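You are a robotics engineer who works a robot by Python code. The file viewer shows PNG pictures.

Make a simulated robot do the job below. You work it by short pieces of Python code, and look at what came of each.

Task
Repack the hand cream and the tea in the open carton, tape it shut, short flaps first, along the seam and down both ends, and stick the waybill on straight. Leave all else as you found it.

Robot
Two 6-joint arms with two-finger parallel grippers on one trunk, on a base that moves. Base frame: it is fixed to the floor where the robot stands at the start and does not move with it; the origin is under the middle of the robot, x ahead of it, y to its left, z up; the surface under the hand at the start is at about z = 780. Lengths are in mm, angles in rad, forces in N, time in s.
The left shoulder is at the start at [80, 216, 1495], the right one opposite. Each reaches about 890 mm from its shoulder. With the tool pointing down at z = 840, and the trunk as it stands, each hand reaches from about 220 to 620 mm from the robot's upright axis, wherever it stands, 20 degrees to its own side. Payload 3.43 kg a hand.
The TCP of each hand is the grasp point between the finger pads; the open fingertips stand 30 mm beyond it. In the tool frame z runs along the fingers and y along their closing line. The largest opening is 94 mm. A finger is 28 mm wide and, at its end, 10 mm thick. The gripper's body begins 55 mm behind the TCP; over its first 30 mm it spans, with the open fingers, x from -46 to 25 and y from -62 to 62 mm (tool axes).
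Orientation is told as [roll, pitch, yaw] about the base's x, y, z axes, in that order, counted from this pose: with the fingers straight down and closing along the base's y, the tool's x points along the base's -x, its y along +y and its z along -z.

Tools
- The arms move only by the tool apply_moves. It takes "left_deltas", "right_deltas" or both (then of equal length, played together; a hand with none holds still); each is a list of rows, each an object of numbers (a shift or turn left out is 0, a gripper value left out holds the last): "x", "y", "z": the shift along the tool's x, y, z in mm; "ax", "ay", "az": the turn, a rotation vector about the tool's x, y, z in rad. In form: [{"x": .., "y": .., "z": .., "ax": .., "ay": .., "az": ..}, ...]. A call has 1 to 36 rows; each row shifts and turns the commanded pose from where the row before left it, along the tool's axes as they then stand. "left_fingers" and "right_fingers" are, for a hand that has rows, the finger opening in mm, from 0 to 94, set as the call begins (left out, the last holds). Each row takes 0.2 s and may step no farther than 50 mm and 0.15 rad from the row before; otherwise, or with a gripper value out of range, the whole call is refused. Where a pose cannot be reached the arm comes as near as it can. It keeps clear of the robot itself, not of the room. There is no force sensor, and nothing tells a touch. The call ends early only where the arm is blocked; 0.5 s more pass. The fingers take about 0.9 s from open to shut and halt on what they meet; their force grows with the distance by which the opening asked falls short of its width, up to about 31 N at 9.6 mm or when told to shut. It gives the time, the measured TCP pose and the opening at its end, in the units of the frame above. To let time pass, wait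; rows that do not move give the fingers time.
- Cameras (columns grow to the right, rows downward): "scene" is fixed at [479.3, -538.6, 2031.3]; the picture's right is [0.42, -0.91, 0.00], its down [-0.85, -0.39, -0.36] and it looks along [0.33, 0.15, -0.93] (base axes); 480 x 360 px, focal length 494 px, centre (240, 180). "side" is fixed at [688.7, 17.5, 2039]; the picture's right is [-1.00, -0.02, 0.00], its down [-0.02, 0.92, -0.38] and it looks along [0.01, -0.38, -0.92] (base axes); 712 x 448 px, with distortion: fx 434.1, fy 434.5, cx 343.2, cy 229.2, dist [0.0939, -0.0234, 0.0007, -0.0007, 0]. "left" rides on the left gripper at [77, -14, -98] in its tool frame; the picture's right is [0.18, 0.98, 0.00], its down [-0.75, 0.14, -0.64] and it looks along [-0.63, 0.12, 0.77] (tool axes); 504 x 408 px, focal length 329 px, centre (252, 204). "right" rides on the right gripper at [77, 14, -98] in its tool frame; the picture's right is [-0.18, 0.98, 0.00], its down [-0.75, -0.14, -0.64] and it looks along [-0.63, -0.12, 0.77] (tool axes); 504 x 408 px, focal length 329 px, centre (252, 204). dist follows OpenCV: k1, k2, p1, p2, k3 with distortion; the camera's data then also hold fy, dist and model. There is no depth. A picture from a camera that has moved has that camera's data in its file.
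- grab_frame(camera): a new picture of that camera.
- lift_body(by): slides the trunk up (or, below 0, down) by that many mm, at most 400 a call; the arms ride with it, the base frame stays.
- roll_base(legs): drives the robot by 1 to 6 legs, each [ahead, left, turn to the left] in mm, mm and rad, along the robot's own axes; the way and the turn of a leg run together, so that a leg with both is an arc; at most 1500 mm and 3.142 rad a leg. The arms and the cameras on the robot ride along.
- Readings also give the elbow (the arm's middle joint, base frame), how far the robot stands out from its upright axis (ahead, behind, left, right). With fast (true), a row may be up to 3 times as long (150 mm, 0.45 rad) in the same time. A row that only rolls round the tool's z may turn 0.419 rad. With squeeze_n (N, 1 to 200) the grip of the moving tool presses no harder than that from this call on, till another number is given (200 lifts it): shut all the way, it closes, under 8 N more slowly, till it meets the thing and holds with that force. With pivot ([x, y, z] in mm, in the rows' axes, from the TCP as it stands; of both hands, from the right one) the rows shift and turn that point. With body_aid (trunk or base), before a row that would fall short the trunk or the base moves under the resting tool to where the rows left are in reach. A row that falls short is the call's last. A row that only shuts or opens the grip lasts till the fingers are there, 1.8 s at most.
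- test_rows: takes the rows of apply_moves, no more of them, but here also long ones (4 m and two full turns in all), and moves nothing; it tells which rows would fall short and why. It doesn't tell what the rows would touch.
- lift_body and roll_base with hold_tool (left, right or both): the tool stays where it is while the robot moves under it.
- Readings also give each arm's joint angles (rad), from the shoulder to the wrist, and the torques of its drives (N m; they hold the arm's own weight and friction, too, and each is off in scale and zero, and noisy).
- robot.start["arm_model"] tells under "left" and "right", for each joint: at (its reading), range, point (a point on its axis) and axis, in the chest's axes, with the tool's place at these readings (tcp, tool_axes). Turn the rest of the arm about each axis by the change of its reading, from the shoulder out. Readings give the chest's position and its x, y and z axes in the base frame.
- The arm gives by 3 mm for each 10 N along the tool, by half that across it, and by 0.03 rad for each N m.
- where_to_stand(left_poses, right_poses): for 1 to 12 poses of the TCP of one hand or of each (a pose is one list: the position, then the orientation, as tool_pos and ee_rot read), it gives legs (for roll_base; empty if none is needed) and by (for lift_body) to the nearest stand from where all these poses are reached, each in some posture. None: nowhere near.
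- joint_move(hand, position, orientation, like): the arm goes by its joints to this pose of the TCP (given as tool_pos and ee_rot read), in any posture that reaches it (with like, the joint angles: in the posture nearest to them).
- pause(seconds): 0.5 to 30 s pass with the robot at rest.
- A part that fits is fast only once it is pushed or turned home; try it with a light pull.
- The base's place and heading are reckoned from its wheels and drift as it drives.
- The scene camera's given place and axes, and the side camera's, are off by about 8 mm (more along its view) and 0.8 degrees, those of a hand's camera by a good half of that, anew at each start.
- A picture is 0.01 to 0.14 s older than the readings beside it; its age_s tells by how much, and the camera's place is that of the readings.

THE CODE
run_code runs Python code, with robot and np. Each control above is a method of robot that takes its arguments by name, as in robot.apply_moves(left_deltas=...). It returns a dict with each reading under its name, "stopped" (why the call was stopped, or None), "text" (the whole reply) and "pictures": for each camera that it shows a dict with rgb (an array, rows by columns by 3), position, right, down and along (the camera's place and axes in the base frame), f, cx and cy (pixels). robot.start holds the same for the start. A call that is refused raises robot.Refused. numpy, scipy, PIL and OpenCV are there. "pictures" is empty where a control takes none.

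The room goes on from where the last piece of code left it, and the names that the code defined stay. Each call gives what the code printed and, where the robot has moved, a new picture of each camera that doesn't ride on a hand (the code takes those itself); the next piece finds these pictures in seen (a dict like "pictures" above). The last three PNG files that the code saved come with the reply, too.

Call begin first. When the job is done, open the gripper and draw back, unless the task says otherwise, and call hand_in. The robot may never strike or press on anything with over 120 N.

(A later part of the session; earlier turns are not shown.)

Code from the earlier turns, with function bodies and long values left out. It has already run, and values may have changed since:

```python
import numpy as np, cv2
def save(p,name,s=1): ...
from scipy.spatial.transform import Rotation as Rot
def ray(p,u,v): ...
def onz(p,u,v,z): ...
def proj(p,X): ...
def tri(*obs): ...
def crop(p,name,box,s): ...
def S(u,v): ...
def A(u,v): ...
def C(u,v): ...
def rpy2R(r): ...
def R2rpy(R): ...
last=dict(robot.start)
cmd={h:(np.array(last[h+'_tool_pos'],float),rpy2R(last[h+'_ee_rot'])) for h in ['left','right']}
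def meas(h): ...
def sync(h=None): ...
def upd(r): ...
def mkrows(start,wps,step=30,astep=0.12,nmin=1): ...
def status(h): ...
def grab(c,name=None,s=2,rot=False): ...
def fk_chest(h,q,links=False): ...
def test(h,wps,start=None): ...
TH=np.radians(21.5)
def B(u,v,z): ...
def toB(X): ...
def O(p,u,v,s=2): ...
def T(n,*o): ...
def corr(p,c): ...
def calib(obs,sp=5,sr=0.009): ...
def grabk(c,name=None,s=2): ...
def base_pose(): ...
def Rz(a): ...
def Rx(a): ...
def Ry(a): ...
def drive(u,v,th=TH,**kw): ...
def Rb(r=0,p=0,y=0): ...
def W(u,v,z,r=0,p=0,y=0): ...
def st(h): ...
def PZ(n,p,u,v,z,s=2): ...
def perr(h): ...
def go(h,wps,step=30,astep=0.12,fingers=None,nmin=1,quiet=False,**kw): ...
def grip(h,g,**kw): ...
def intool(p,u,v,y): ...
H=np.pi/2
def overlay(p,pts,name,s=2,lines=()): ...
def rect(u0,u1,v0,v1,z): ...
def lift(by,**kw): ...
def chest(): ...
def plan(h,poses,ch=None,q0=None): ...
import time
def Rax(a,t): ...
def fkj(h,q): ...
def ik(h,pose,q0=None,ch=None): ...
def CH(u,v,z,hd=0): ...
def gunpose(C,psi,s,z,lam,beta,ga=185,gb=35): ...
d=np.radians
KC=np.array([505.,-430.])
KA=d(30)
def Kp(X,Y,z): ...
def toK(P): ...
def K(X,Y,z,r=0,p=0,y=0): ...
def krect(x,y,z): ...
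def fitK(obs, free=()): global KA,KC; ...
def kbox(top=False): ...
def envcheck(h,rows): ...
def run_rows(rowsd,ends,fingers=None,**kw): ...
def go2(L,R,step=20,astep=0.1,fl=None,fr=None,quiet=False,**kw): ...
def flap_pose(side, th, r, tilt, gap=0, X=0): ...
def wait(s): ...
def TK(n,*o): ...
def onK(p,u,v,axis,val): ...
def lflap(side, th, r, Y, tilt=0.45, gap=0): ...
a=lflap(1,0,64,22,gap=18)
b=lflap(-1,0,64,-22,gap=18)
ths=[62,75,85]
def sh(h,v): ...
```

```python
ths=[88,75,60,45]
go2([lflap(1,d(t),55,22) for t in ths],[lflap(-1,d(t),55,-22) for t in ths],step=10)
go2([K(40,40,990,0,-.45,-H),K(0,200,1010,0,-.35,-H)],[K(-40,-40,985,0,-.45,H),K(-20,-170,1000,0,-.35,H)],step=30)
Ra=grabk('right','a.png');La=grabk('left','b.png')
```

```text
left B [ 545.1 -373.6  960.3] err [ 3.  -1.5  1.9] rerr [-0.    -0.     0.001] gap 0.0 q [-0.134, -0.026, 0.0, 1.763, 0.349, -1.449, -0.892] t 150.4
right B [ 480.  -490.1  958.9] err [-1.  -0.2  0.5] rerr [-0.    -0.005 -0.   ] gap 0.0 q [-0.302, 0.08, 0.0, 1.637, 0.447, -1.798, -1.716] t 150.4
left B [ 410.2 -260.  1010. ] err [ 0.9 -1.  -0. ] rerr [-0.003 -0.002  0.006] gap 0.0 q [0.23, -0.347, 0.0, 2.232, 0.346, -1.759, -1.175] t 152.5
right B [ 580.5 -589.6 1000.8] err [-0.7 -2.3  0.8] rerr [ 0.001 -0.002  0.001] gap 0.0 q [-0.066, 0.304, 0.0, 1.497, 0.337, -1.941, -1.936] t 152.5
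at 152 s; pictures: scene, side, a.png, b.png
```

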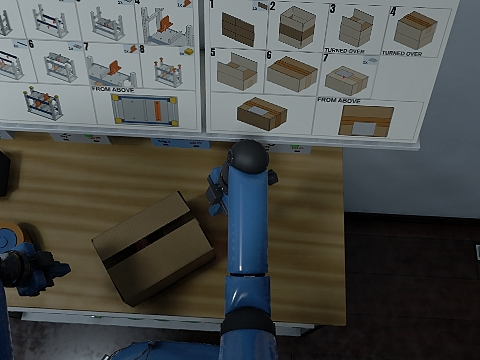

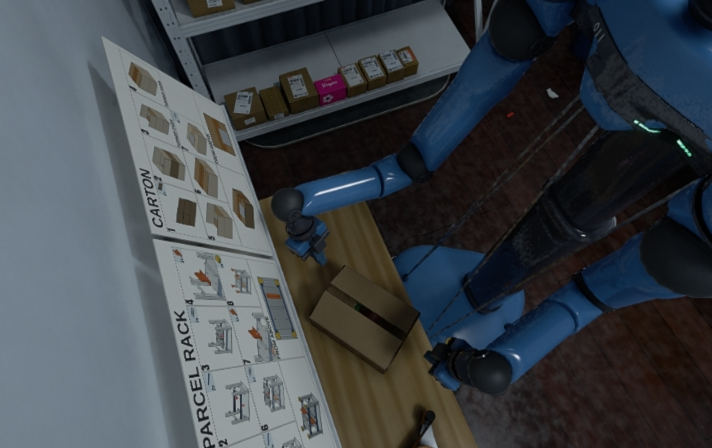

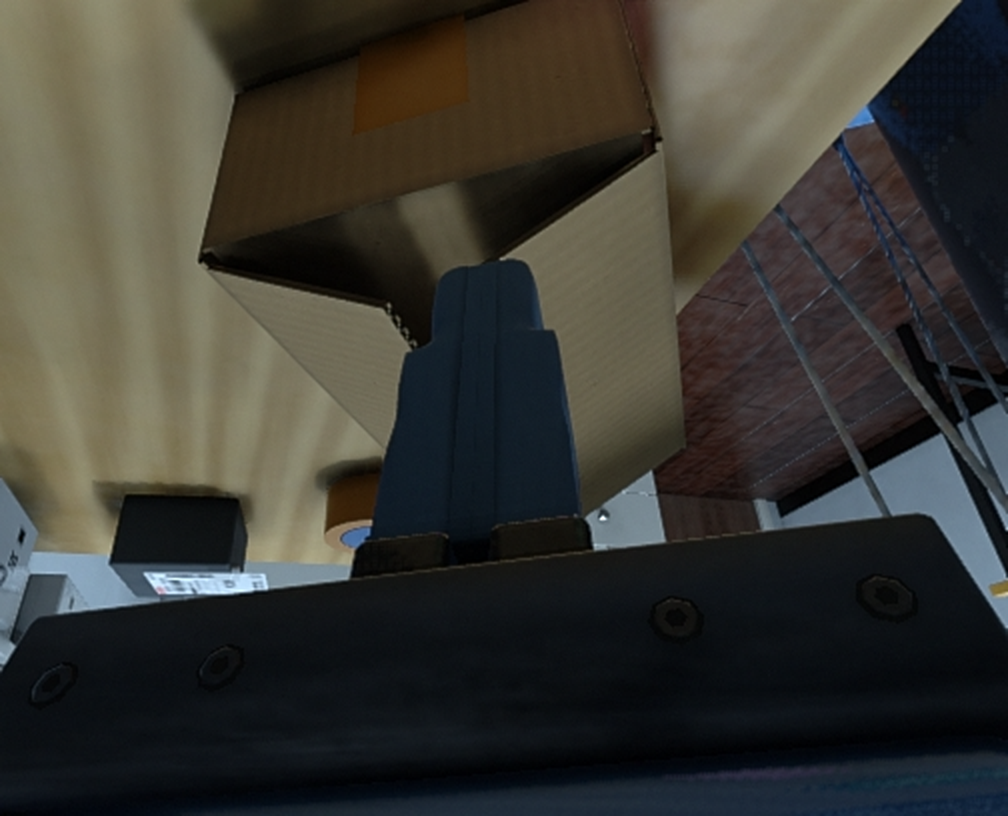

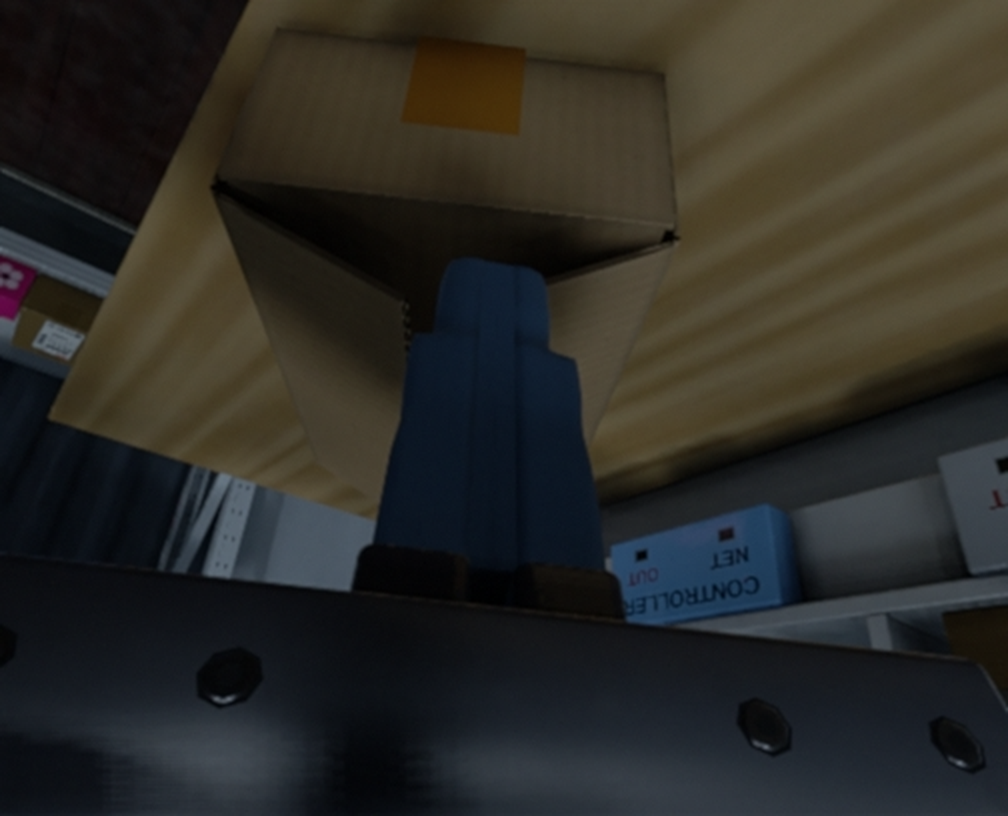

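```python
fitK([(Ra,235,93,1,-1,0),(Ra,201,254,1,-1,1),(Ra,659,132,-1,-1,1),(La,664,73,1,1,0),(La,277,29,-1,1,0),(La,677,232,1,1,1),(La,216,181,-1,1,1)],('w','l','z1'))
def gunK(Y,z,lam,beta=0,ga=185,gb=35):
    return gunpose(KC,KA+H,Y,z,lam,beta,ga,gb)
path=[(-133,822,-25),(-133,880,-20),(-121,897,-10),(-20,897,-5),(60,897,25),(121,897,45),(133,880,45),(133,818,45),(133,818,15),(133,818,-10)]
def holdA(Y=60): return K(0,Y,915,0,-.3,-H)
def holdB(Y=20,yaw=-2.3,t=.7): 
    R=K(0,0,0,0,-t,yaw)[1];return Kp(62,Y,892)-30*R[:,2],R
def ik_path(h,ps,q0,ch):
    out=[]
    for w in ps:
        s=ik(h,w,q0,ch);q0=s['q'];out.append(s)
    return out
def score(out): return min(min(s['marg'],abs(s['q'][5])*.8,2.3-s['q'][3]+.3)-s['err']/20 for s in out)
t0=time.time();res=[]
for beta in (0,15):
 ps=[gunK(Y,z,d(l),d(beta)) for Y,z,l in path]
 for bu in (0,50):
  for dv in (180,260,340):
   for hd in (-15,-30):
    for zc in (1280,1380):
     ch=CH(bu,KC[1]+dv,zc,d(hd))
     sr=score(ik_path('right',ps,[0,0.4,0,1.3,1.5,-1.2,2],ch))
     sl=score(ik_path('left',[holdA(),holdB()],[0,0.4,0,1.3,.5,-1.5,-1],ch))
     res.append((round(min(sr,sl),2),round(sr,2),round(sl,2),beta,bu,dv,hd,zc))
for r in sorted(res,reverse=True)[:12]: print([float(x) for x in r])
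print(time.time()-t0)
```

```text
K [ 513.3 -431.3] 36.42 {'w': np.float64(87.9), 'l': np.float64(119.9), 'z0': 782.0, 'z1': np.float64(881.9)} res [ 0.3  0.7 -2.1  1.1  1.2 -0.2 -1.6  0.9  1.1 -0.6 -0.7 -0.7  0.6 -0.9]
[0.28, 0.28, 0.38, 0.0, 50.0, 260.0, -15.0, 1380.0]
[0.1, 0.1, 0.14, 0.0, 0.0, 260.0, -15.0, 1280.0]
[0.08, 0.08, 0.32, 0.0, 50.0, 180.0, -30.0, 1380.0]
[0.06, 0.16, 0.06, 0.0, 0.0, 180.0, -15.0, 1280.0]
[0.06, 0.09, 0.06, 15.0, 0.0, 180.0, -15.0, 1280.0]
[0.02, 0.12, 0.02, 0.0, 50.0, 260.0, -30.0, 1280.0]
[0.02, 0.07, 0.02, 0.0, 50.0, 180.0, -15.0, 1280.0]
[0.02, 0.02, 0.21, 0.0, 50.0, 340.0, -15.0, 1280.0]
[0.01, 0.01, 0.02, 15.0, 50.0, 260.0, -30.0, 1280.0]
[0.0, 0.28, 0.0, 0.0, 0.0, 180.0, -30.0, 1280.0]
[0.0, 0.22, 0.0, 15.0, 0.0, 180.0, -30.0, 1280.0]
[0.0, 0.0, 0.38, 15.0, 50.0, 260.0, -15.0, 1380.0]
1.8822822570800781
at 152 s; pictures: none, as the robot has not moved
```

```python
go2([W(450,-200,1020,0,-0.3,0)],[W(490,-640,1000,0,0,0.3)],step=30,astep=.14,fl=60,fr=94,squeeze_n=200)
go('right',[W(470,-660,990,0,0,-0.8)],astep=.2 if False else .14)
p,t=base_pose();print(toB(p),t)
drive(60,-200);drive(50,90,TH-d(12))
st('right');st('left')
Ra=grabk('right','a.png')
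```

```text
left B [ 451.8 -201.1 1020.6] err [ 1.8 -1.1  0.6] rerr [-0.001 -0.002  0.005] gap 60.2 q [0.201, -0.29, 0.0, 2.238, 0.061, -1.651, -0.187] t 155.6
right B [ 489.3 -640.1 1001.8] err [-0.7 -0.1  1.8] rerr [-0.    -0.003 -0.003] gap 93.3 q [-0.12, -0.03, 0.0, 1.967, 0.0, -1.932, -0.173] t 155.6
right B [ 468.7 -661.4  992.9] err [-1.3 -1.4  2.9] rerr [-0.002 -0.001 -0.   ] gap 93.3 q [-0.065, -0.099, 0.0, 2.009, 0.0, -1.908, 0.869] t 157.7
[  69.3 -467.3    0. ] 0.38
base [  66.1 -201.7    0. ] 0.381 None
base [54.7 76.6  0. ] 0.171 None
right B [ 397.5 -194.5  992.9] err [0. 0. 0.] rerr [0. 0. 0.] gap 93.3 q [-0.066, -0.099, 0.0, 2.009, 0.0, -1.908, 0.867] t 163.4
left B [ 476.6  258.  1020.3] err [0. 0. 0.] rerr [0. 0. 0.] gap 60.2 q [0.201, -0.291, 0.0, 2.238, 0.061, -1.649, -0.188] t 163.4
at 163 s; pictures: scene, side, a.png
```

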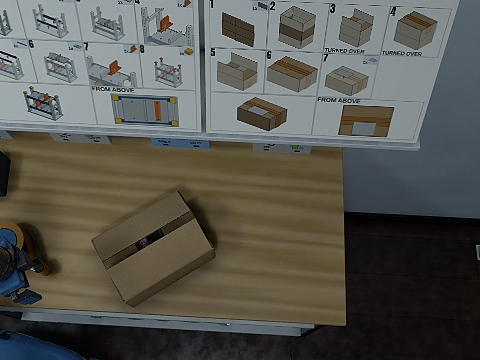

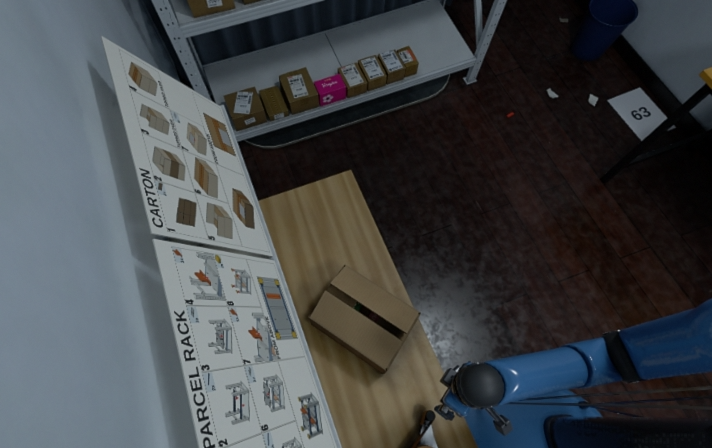

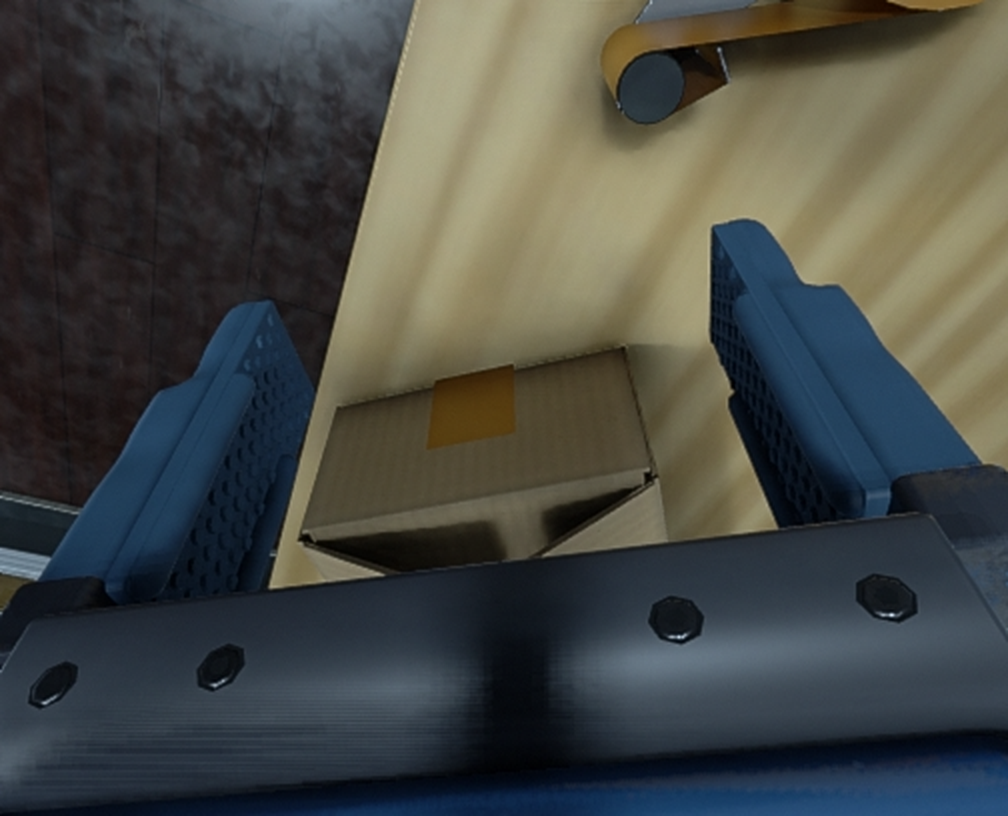

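```python
go('left',[W(470,380,1020,0,-0.3,0)])
go('right',[W(450,-150,910,0,0,-1.3)])
G1=grabk('right','a.png')
go('right',[W(480,-150,910,0,0,0.0)],astep=.14)
G2=grabk('right','b.png')
go('right',[W(470,-110,910,0,0,1.3)],astep=.14)
G3=grabk('right','c.png')
```

```text
left B [ 469.8  381.2 1020.9] err [-0.2  1.2  0.9] rerr [-0.001 -0.002 -0.004] gap 60.2 q [0.635, -0.244, 0.0, 2.201, 0.127, -1.679, -0.405] t 165.0
right B [ 451.1 -148.5  909.2] err [ 1.1  1.5 -0.8] rerr [-0.005 -0.001  0.001] gap 93.3 q [-0.208, 0.017, 0.0, 1.62, -0.005, -1.635, 1.302] t 166.4
right B [ 481.  -148.3  909.7] err [ 1.   1.7 -0.3] rerr [-0.003 -0.001  0.001] gap 93.3 q [-0.206, 0.099, 0.0, 1.524, -0.002, -1.621, 0.0] t 168.9
right B [ 471.4 -108.2  909.1] err [ 1.4  1.8 -0.9] rerr [-0.002 -0.001  0.007] gap 93.3 q [-0.314, 0.079, 0.0, 1.548, -0.003, -1.627, -1.196] t 171.4
at 171 s; pictures: scene, side, a.png, b.png, c.png
```

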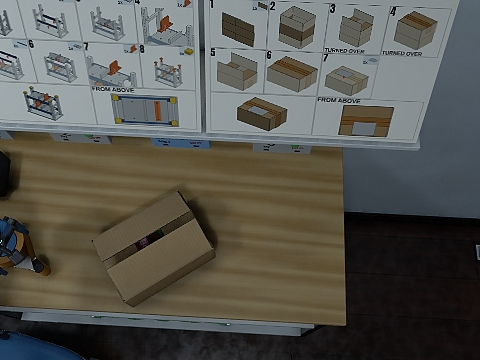

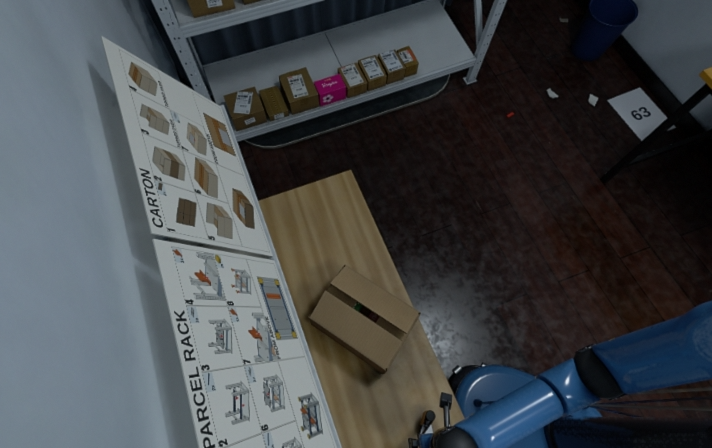

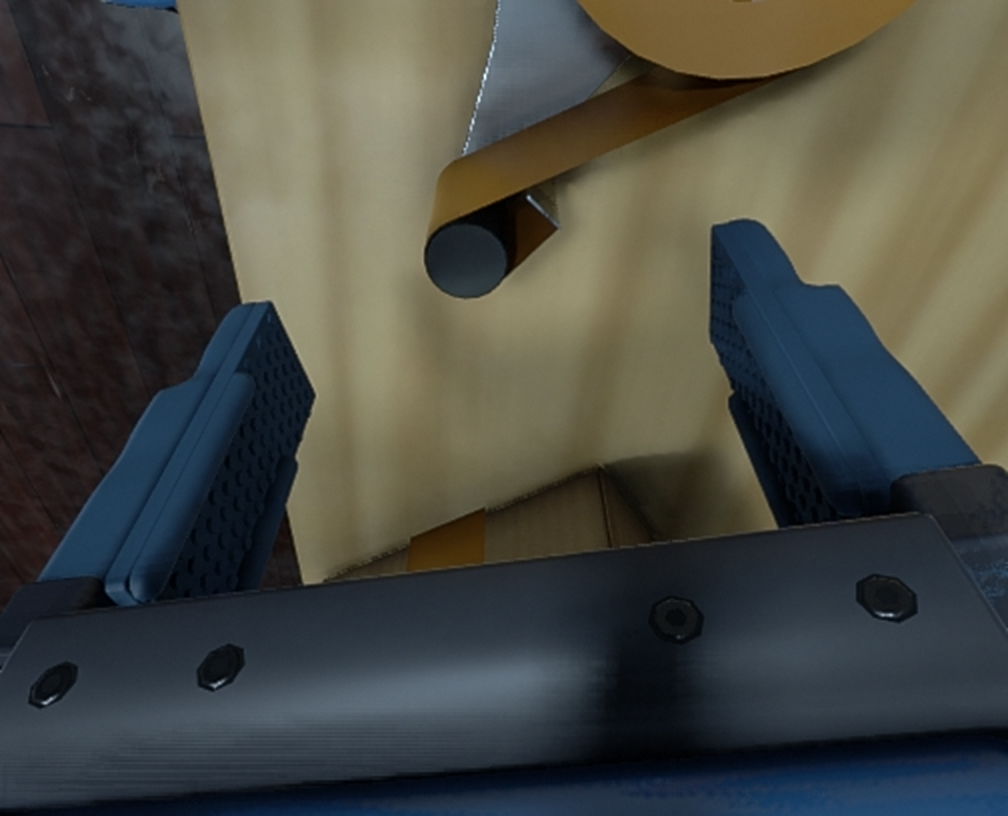

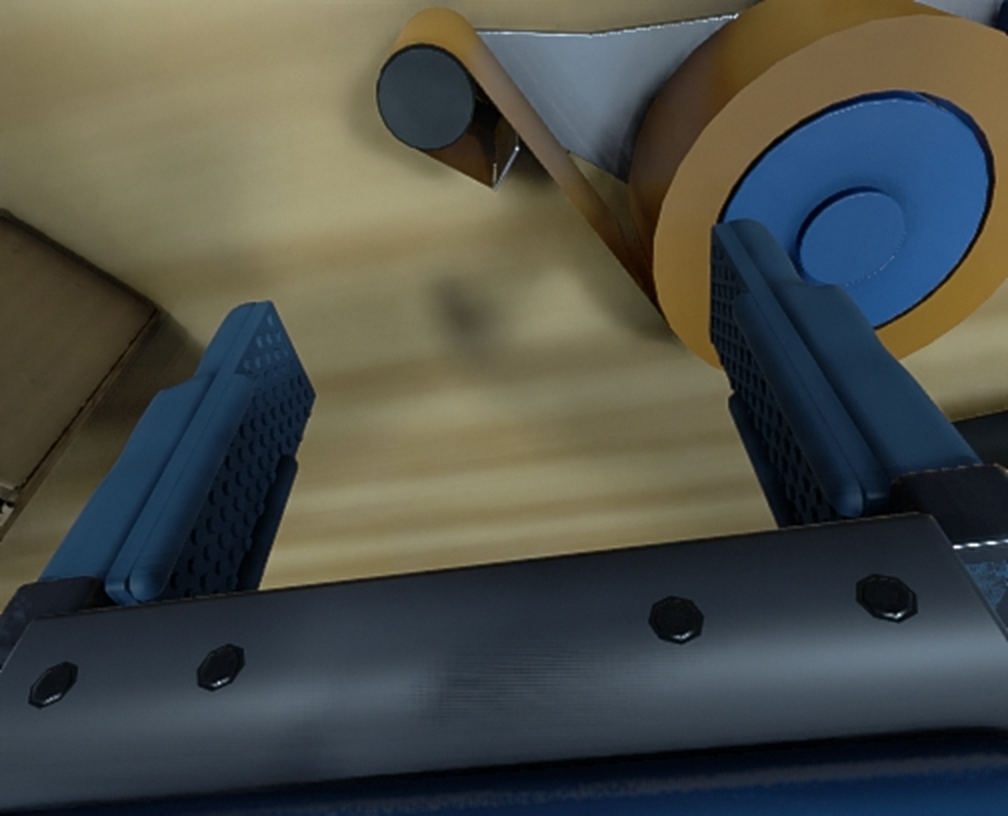

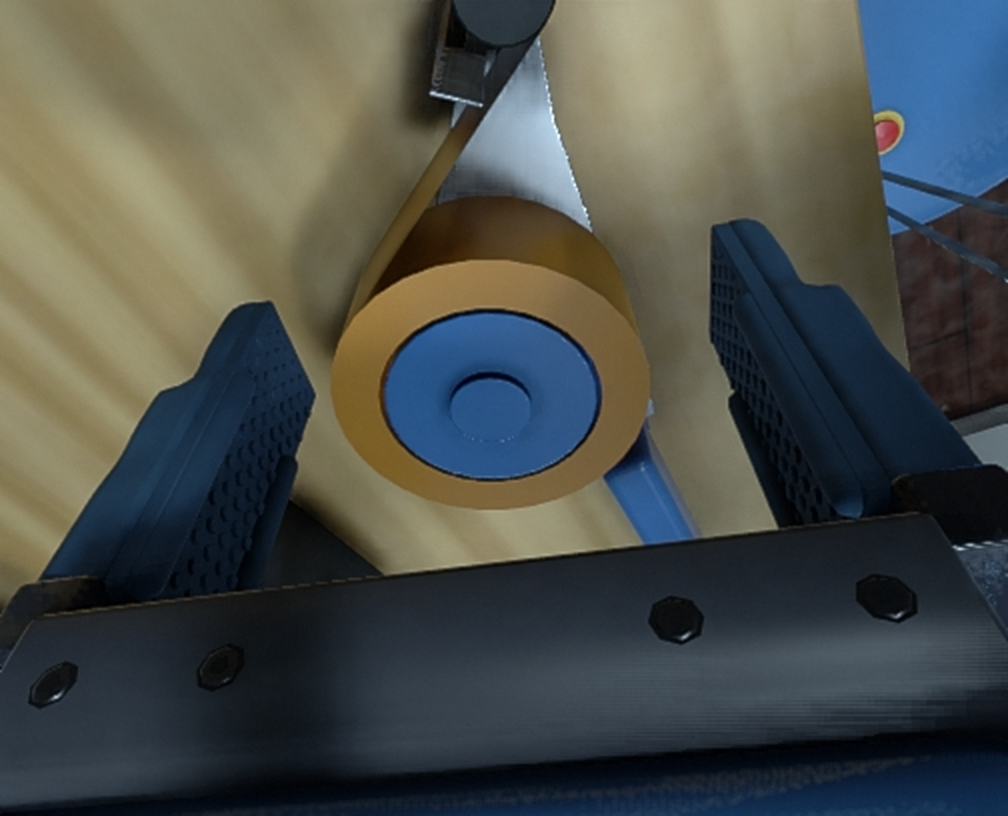

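```python
go('right',[W(440,60,920,0,0,0.0)],astep=.14)
G4=grabk('right','a.png')
go('right',[W(475,110,920,0,0,-H)],astep=.14)
G5=grabk('right','b.png')
go('right',[W(475,20,920,0,0,-H)],astep=.14)
G6=grabk('right','c.png')
rt=T('roller top',O(G1,466,260),O(G2,426,97))
T('blade tip',O(G1,558,229),O(G2,495,189),O(G3,431,94))
T('blade root',O(G1,527,196),O(G2,496,164),O(G3,481,105))
T('hub',O(G2,853,238),O(G3,490,409))
for p,u,v in [(G2,377,98),(G2,475,95),(G2,428,45),(G2,424,149),(G1,425,258),(G1,507,262),(G1,468,298)]:
    X=onz(*O(p,u,v),rt[2]);print(round(np.linalg.norm(X-rt),1),end=' ')
```

```text
right B [440.2  60.3 919.3] err [ 0.2  0.3 -0.7] rerr [-0.006  0.    -0.002] gap 93.3 q [-0.744, 0.15, 0.0, 1.491, -0.005, -1.644, 0.543] t 174.0
right B [475.2 112.  921.4] err [0.2 2.  1.4] rerr [-0.004  0.002  0.001] gap 93.3 q [-0.798, 0.325, 0.0, 1.251, -0.003, -1.581, 2.164] t 176.8
right B [472.4  22.9 917.8] err [-2.6  2.9 -2.2] rerr [-0.002  0.003  0.005] gap 93.3 q [-0.623, 0.183, 0.0, 1.447, -0.002, -1.634, 1.988] t 177.8
roller top [471.4  15.6 835.5] bench [ 444.3 -158.3  835.5] [0.1, 0.1]
blade tip [489.9  36.2 837.1] bench [ 469.1 -145.9  837.1] [0.1, 0.0, 0.1]
blade root [479.6  38.3 837.9] bench [ 460.3 -140.1  837.9] [3.0, 4.6, 1.8]
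hub [484.2 136.  836.8] bench [500.4 -50.9 836.8] [0.2, 0.2]
12.0 12.0 11.5 12.4 11.7 11.8 12.5
at 178 s; pictures: scene, side, a.png, b.png, c.png
```

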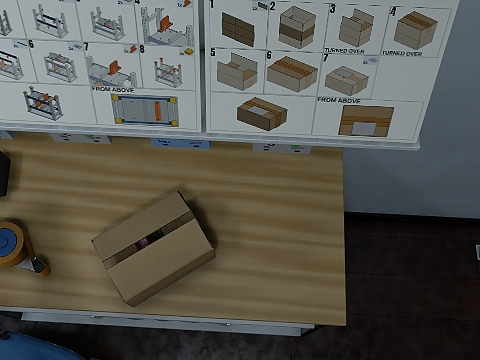

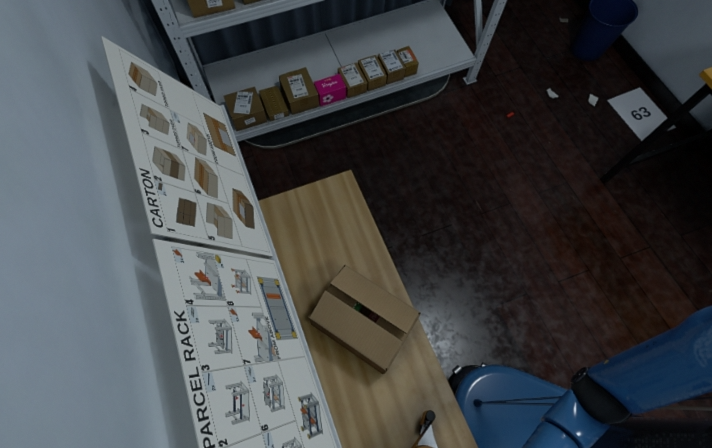

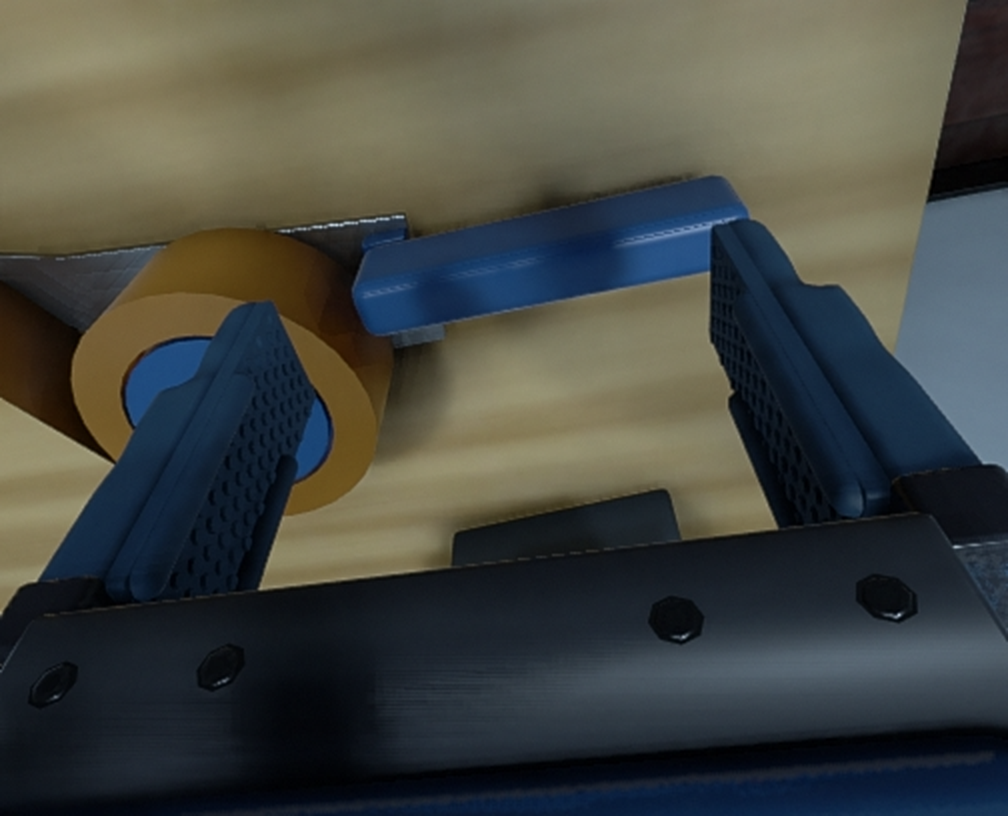

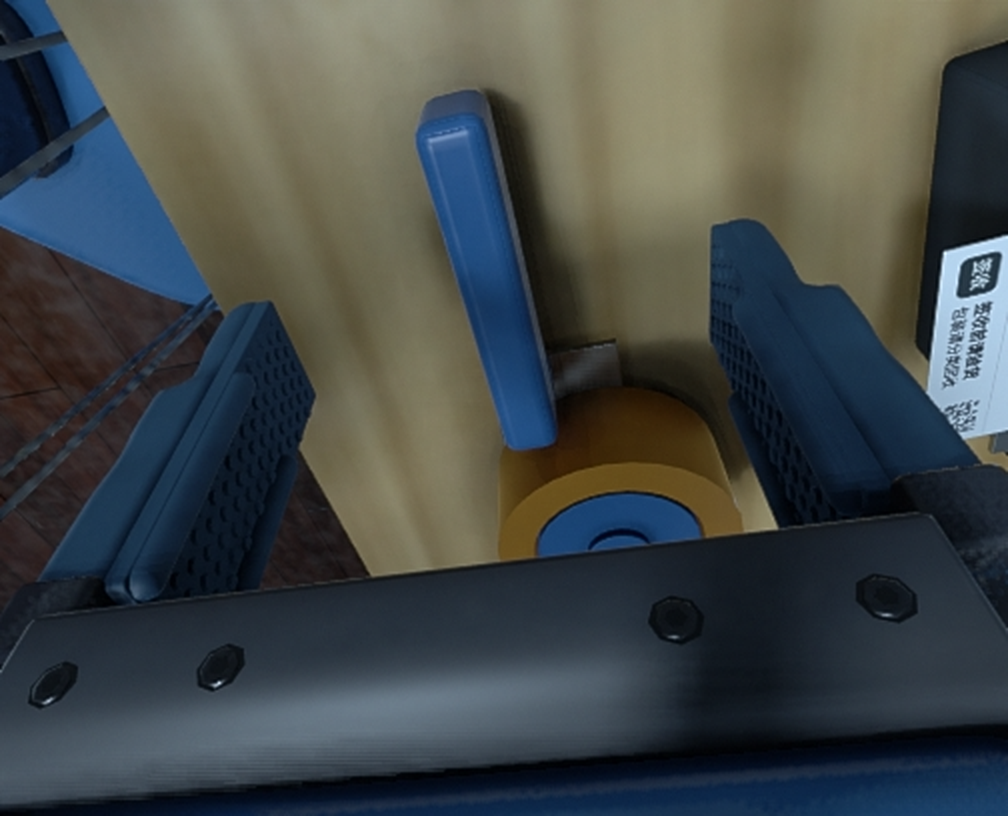

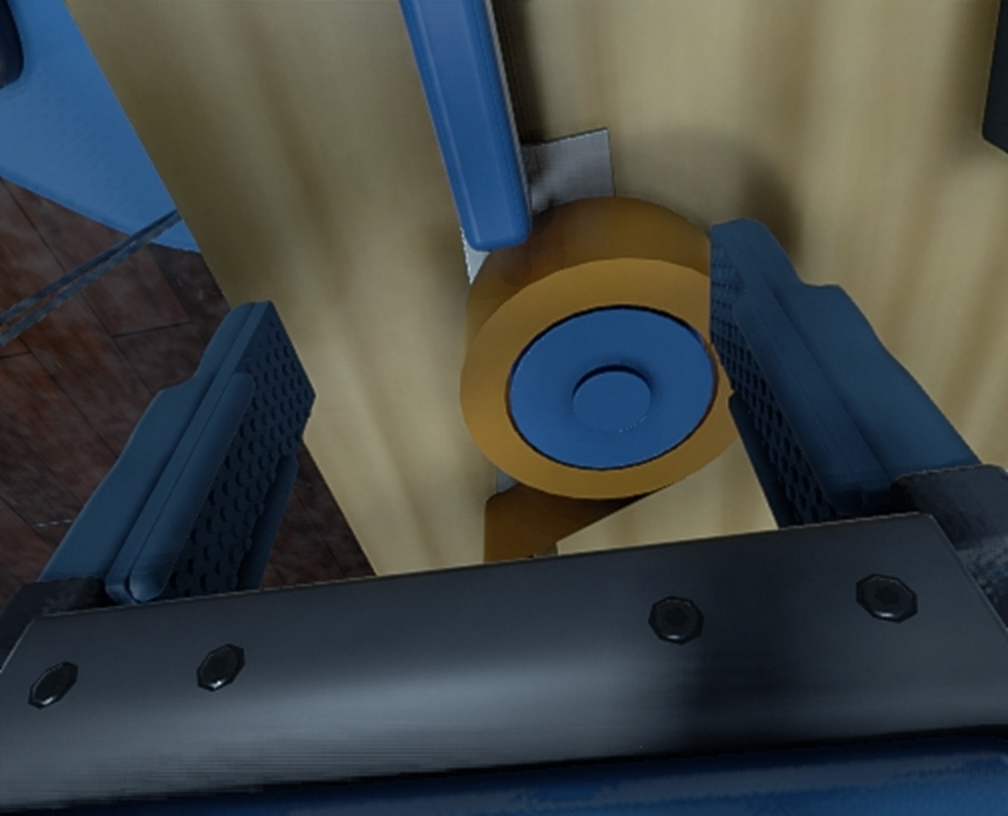

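```python
h0=T('handle start',O(G6,499,243),O(G5,530,445),O(G4,367,314))
T('hub',O(G2,853,238),O(G3,490,409),O(G6,611,402))
T('plate c',O(G4,444,339),O(G5,615,340),O(G6,608,128))
for p,u,v in [(G5,417,136),(G5,482,122),(G5,505,440),(G5,556,437),(G6,471,242),(G6,530,232),(G6,400,0),(G6,484,0)]:
    PZ('h',p,u,v,h0[2]-2)
for p,u,v in [(G6,461,390),(G6,610,258),(G6,600,498),(G3,332,385),(G3,650,385),(G3,495,509)]:
    X=onz(*O(p,u,v),833);print(round(np.linalg.norm(toB(X)[:2]-[500.4,-50.9]),1),end=' ')
print()
for p,u,v in [(G2,478,31),(G2,588,33),(G2,736,14),(G4,405,214)]: PZ('plate edge',p,u,v,783)
```

```text
handle start [433.1 182.7 828.6] bench [469.9  11.3 828.6] [0.4, 0.5, 0.3]
hub [483.7 135.5 837.3] bench [499.7 -51.2 837.3] [0.5, 0.4, 0.7]
plate c [465.1 210.5 787. ] bench [509.9  25.4 787. ] [1.4, 0.8, 0.8]
h [456.8 133.7 826.6]
h [475.6 134.  826.6]
h [459.8  14.  826.6]
h [480.   12.  826.6]
h [461.6  12.3 826.6]
h [480.2  12.4 826.6]
h [457.8  78.8 826.6]
h [478.4  75.1 826.6]
54.5 53.6 54.6 53.3 54.2 54.1 
plate edge [ 441.4 -146.3  783. ]
plate edge [ 447.8 -113.9  783. ]
plate edge [450.7 -70.3 783. ]
plate edge [456.7  22.2 783. ]
at 178 s; pictures: none, as the robot has not moved
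```

```python
gy=-H+0.036
def servo(h,w,n=2,tol=.8):
    go(h,[w],quiet=True)
    for i in range(n):
        e=w[0]-meas(h)[0]
        if np.linalg.norm(e)<tol: break
        go(h,[(cmd[h][0]+e,w[1])],quiet=True)
    st(h)
go('right',[W(470.2,24,865,0,0,gy)],fingers=48)
servo('right',W(470.2,24,865,0,0,gy))
Ra=grabk('right','a.png')
go('right',[sh('right',[0,0,-44])],step=12)
Rb_=grabk('right','b.png')
```

```text
right B [468.4  25.7 864.1] err [-1.8  1.7 -0.9] rerr [-0.007  0.002 -0.001] gap 48.4 q [-0.637, 0.202, 0.0, 1.246, -0.005, -1.454, 1.97] t 179.0
right B [472.4  22.7 866.4] err [2.  0.9 0.8] rerr [-0.007  0.002 -0.003] gap 48.4 q [-0.628, 0.202, 0.0, 1.25, -0.005, -1.457, 1.962] t 180.4
right B [471.4  25.4 821.9] err [1.  3.5 0.3] rerr [-0.007  0.002 -0.001] gap 48.4 q [-0.632, 0.253, 0.0, 1.033, -0.005, -1.292, 1.965] t 181.7
at 182 s; pictures: scene, side, a.png, b.png
```

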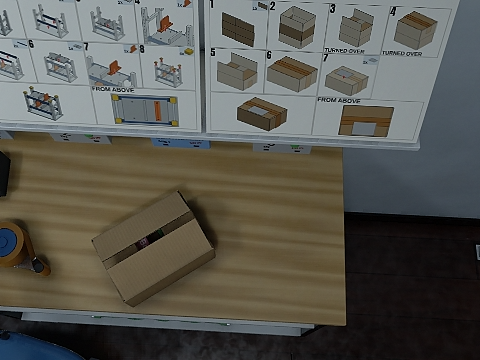

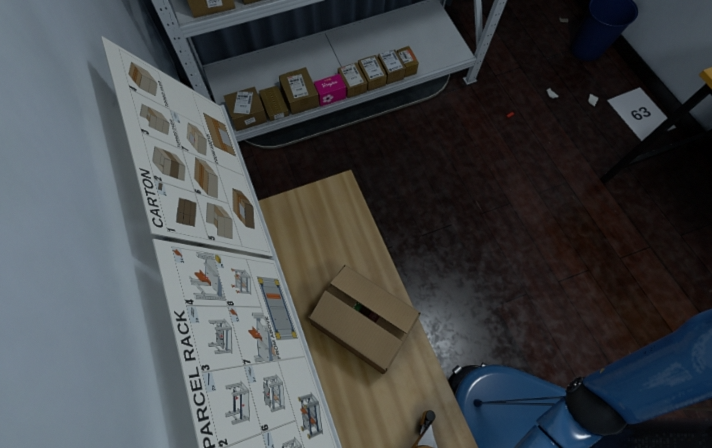

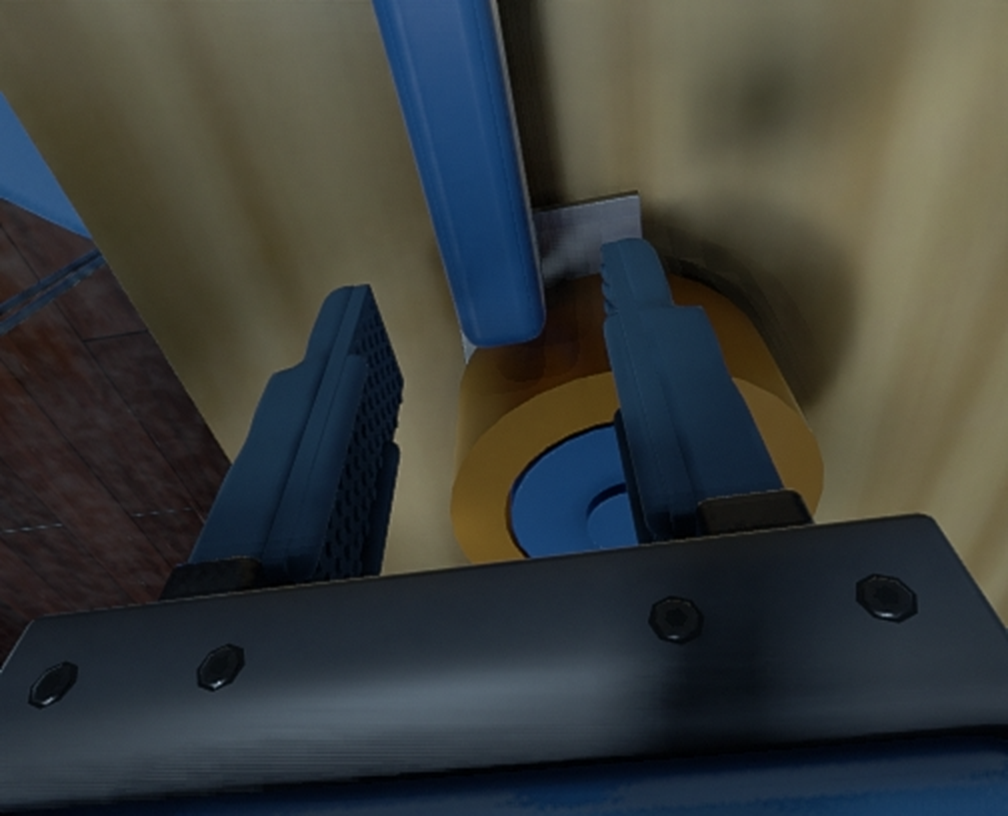

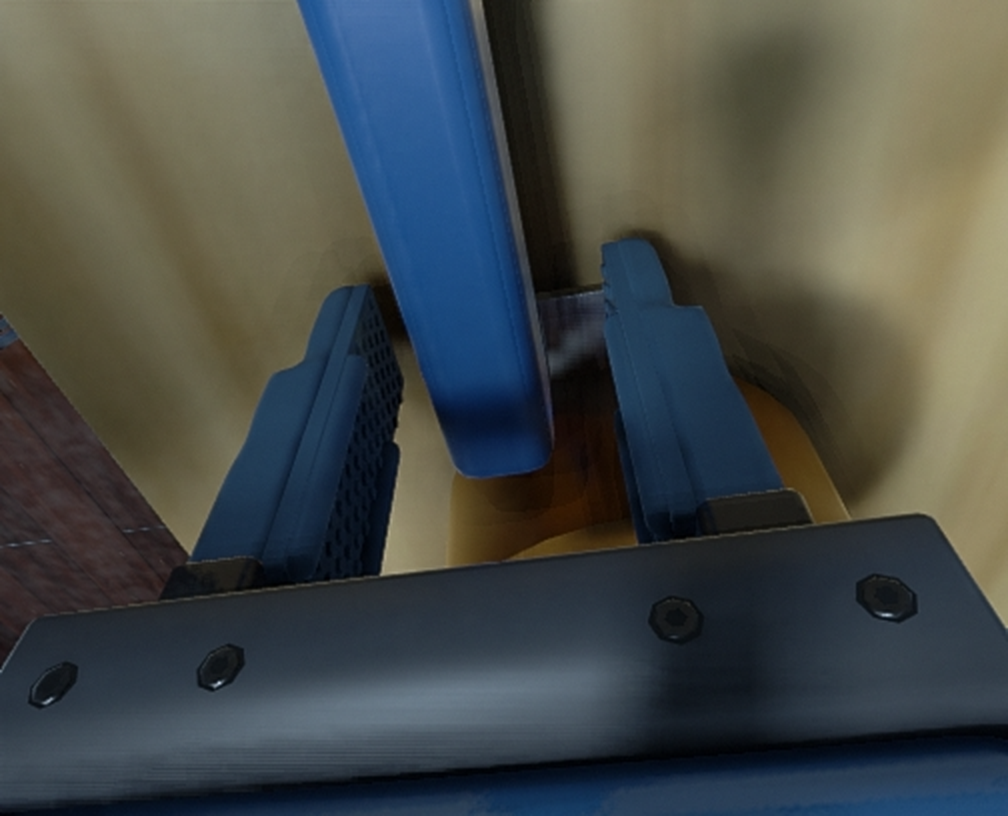

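```python
grip('right',0,squeeze_n=200)
GRASP=meas('right');print(last['right_joint torques'])
g0=grabk('right','a.png')
go('right',[sh('right',[0,0,25])],step=6)
print(last['right_joint torques'])
g1=grabk('right','b.png')
wait(1.5)
g2=grabk('right','c.png')
```

```text
right B [470.8  25.3 822.3] err [0.4 3.4 0.7] rerr [-0.007  0.003 -0.001] gap 26.2 q [-0.632, 0.253, 0.0, 1.037, -0.005, -1.295, 1.965] t 182.6
[-0.74, 13.09, 0.35, 6.1, -0.13, -0.08, 0.0]
right B [470.2  24.5 846.8] err [-0.2  2.6  0.2] rerr [-0.001 -0.    -0.002] gap 26.2 q [-0.628, 0.213, 0.0, 1.176, 0.0, -1.389, 1.962] t 184.2
[-0.53, 15.04, 0.2, 6.55, -0.37, -0.32, 0.03]
at 186 s; pictures: scene, side, a.png, b.png, c.png
```

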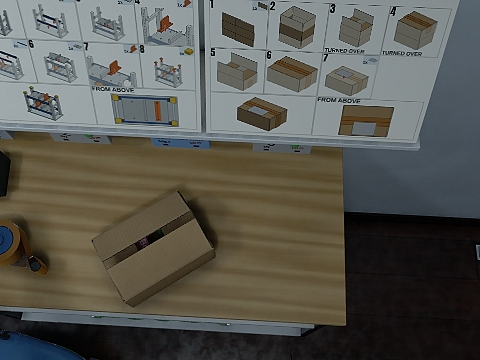

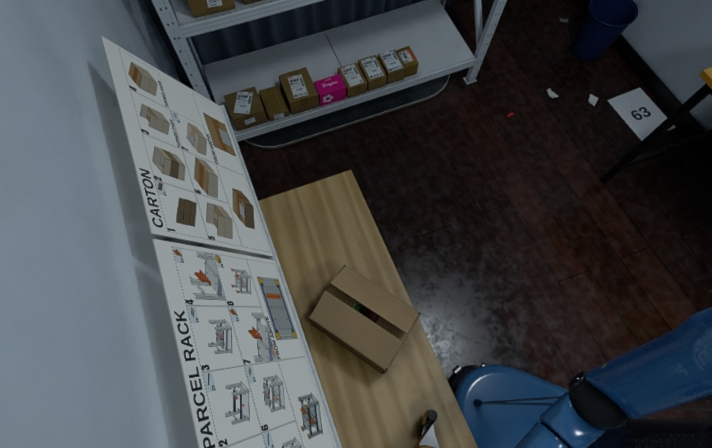

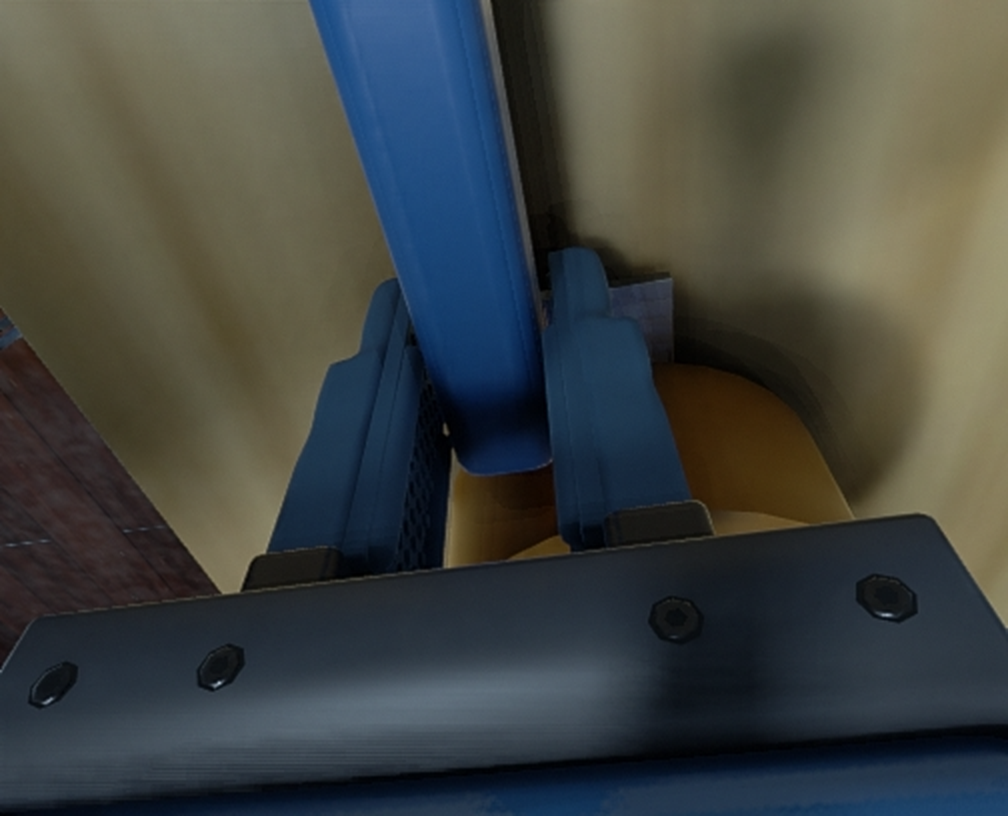

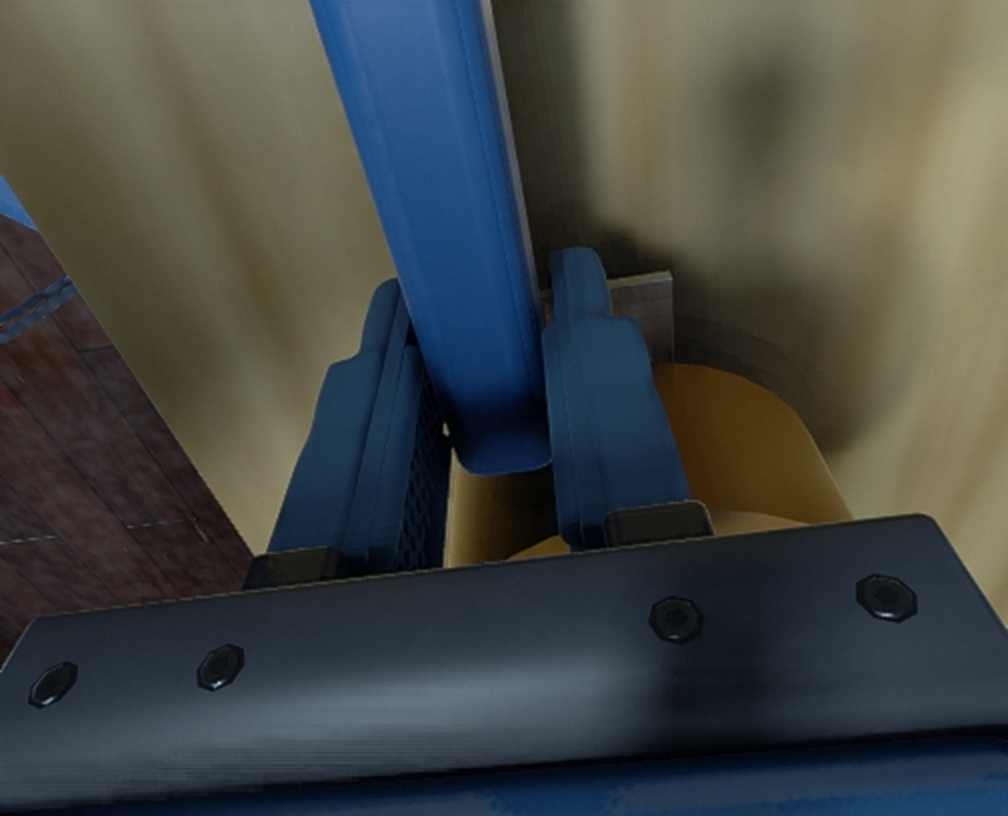

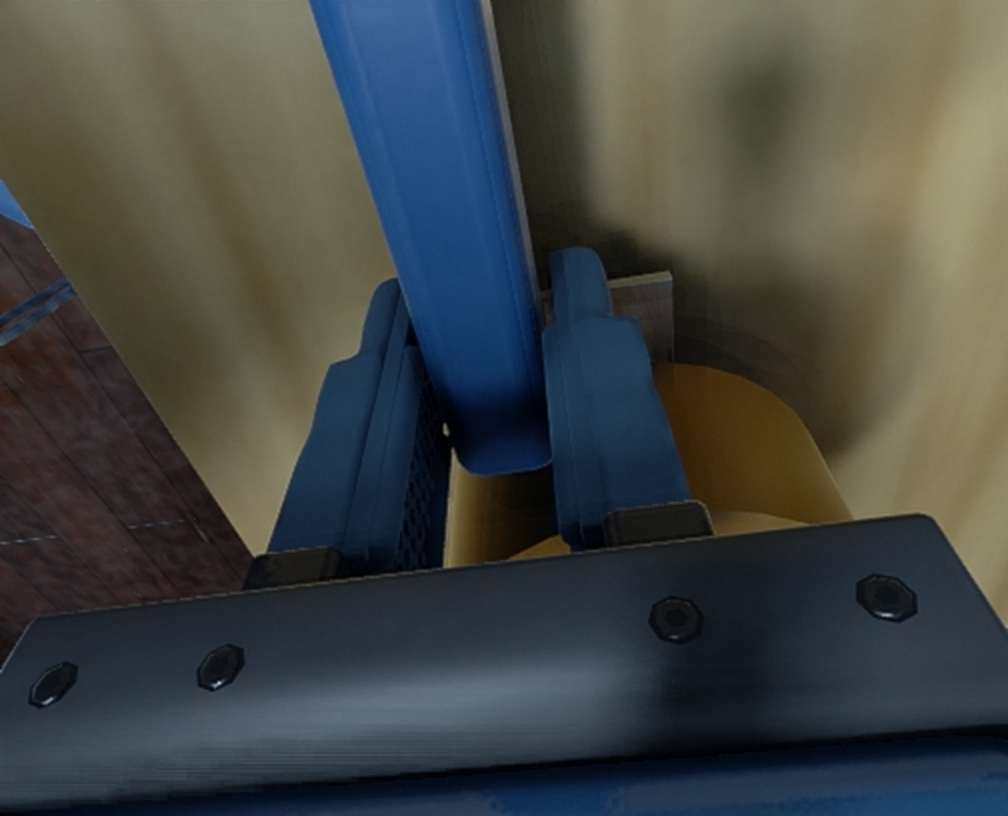

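```python
ROL=GRASP[1].T@(B(444.3,-158.3,811.5)-GRASP[0]);print(ROL)
def upr(u,v,z,psi,lam=0):
    p,R=gunpose((0,0),psi,0,0,lam,0);return B(u,v,z),R
ps=[W(470,24,980,0,0,gy),upr(450,-10,1090,d(126))]
mid=(0.5*(ps[0][0]+ps[1][0])+[0,0,20],ps[0][1]@Rot.from_rotvec(.5*Rot.from_matrix(ps[0][1].T@ps[1][1]).as_rotvec()).as_matrix())
plan('right',[ps[0],mid,ps[1]])
go('right',[ps[0]],step=20)
go('right',[mid,ps[1]],step=15,astep=.07)
g3=grabk('right','a.png')
```

```text
[-182.49293313  -32.82391461   12.17626239]
[470.  24. 980.] q [-0.63  0.18  0.    1.64 -0.   -1.82  1.96] err 0.0 marg 0.19 elb [ 182. -107. 1142.] wr [ 470.   24. 1185.]
[ 460.    7. 1055.] q [-0.34 -0.18  0.    2.08  0.55 -1.31  2.1 ] err 0.0 marg 0.48 elb [  60. -153. 1129.] wr [ 370. -110. 1197.]
[ 450.  -10. 1090.] q [-0.3  -0.43  0.    1.94  1.68 -0.53  1.44] err 0.0 marg 0.63 elb [ -29. -161. 1147.] wr [ 284. -130. 1090.]
right B [468.8  26.6 979.8] err [-1.2  2.6 -0.2] rerr [-0.001 -0.001 -0.002] gap 26.2 q [-0.637, 0.185, 0.0, 1.632, 0.0, -1.817, 1.969] t 187.5
right B [ 450.6   -8.3 1092.1] err [0.6 1.7 2.1] rerr [-0.001  0.002  0.   ] gap 26.2 q [-0.309, -0.433, 0.0, 1.946, 1.665, -0.524, 1.461] t 193.2
at 193 s; pictures: scene, side, a.png
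```

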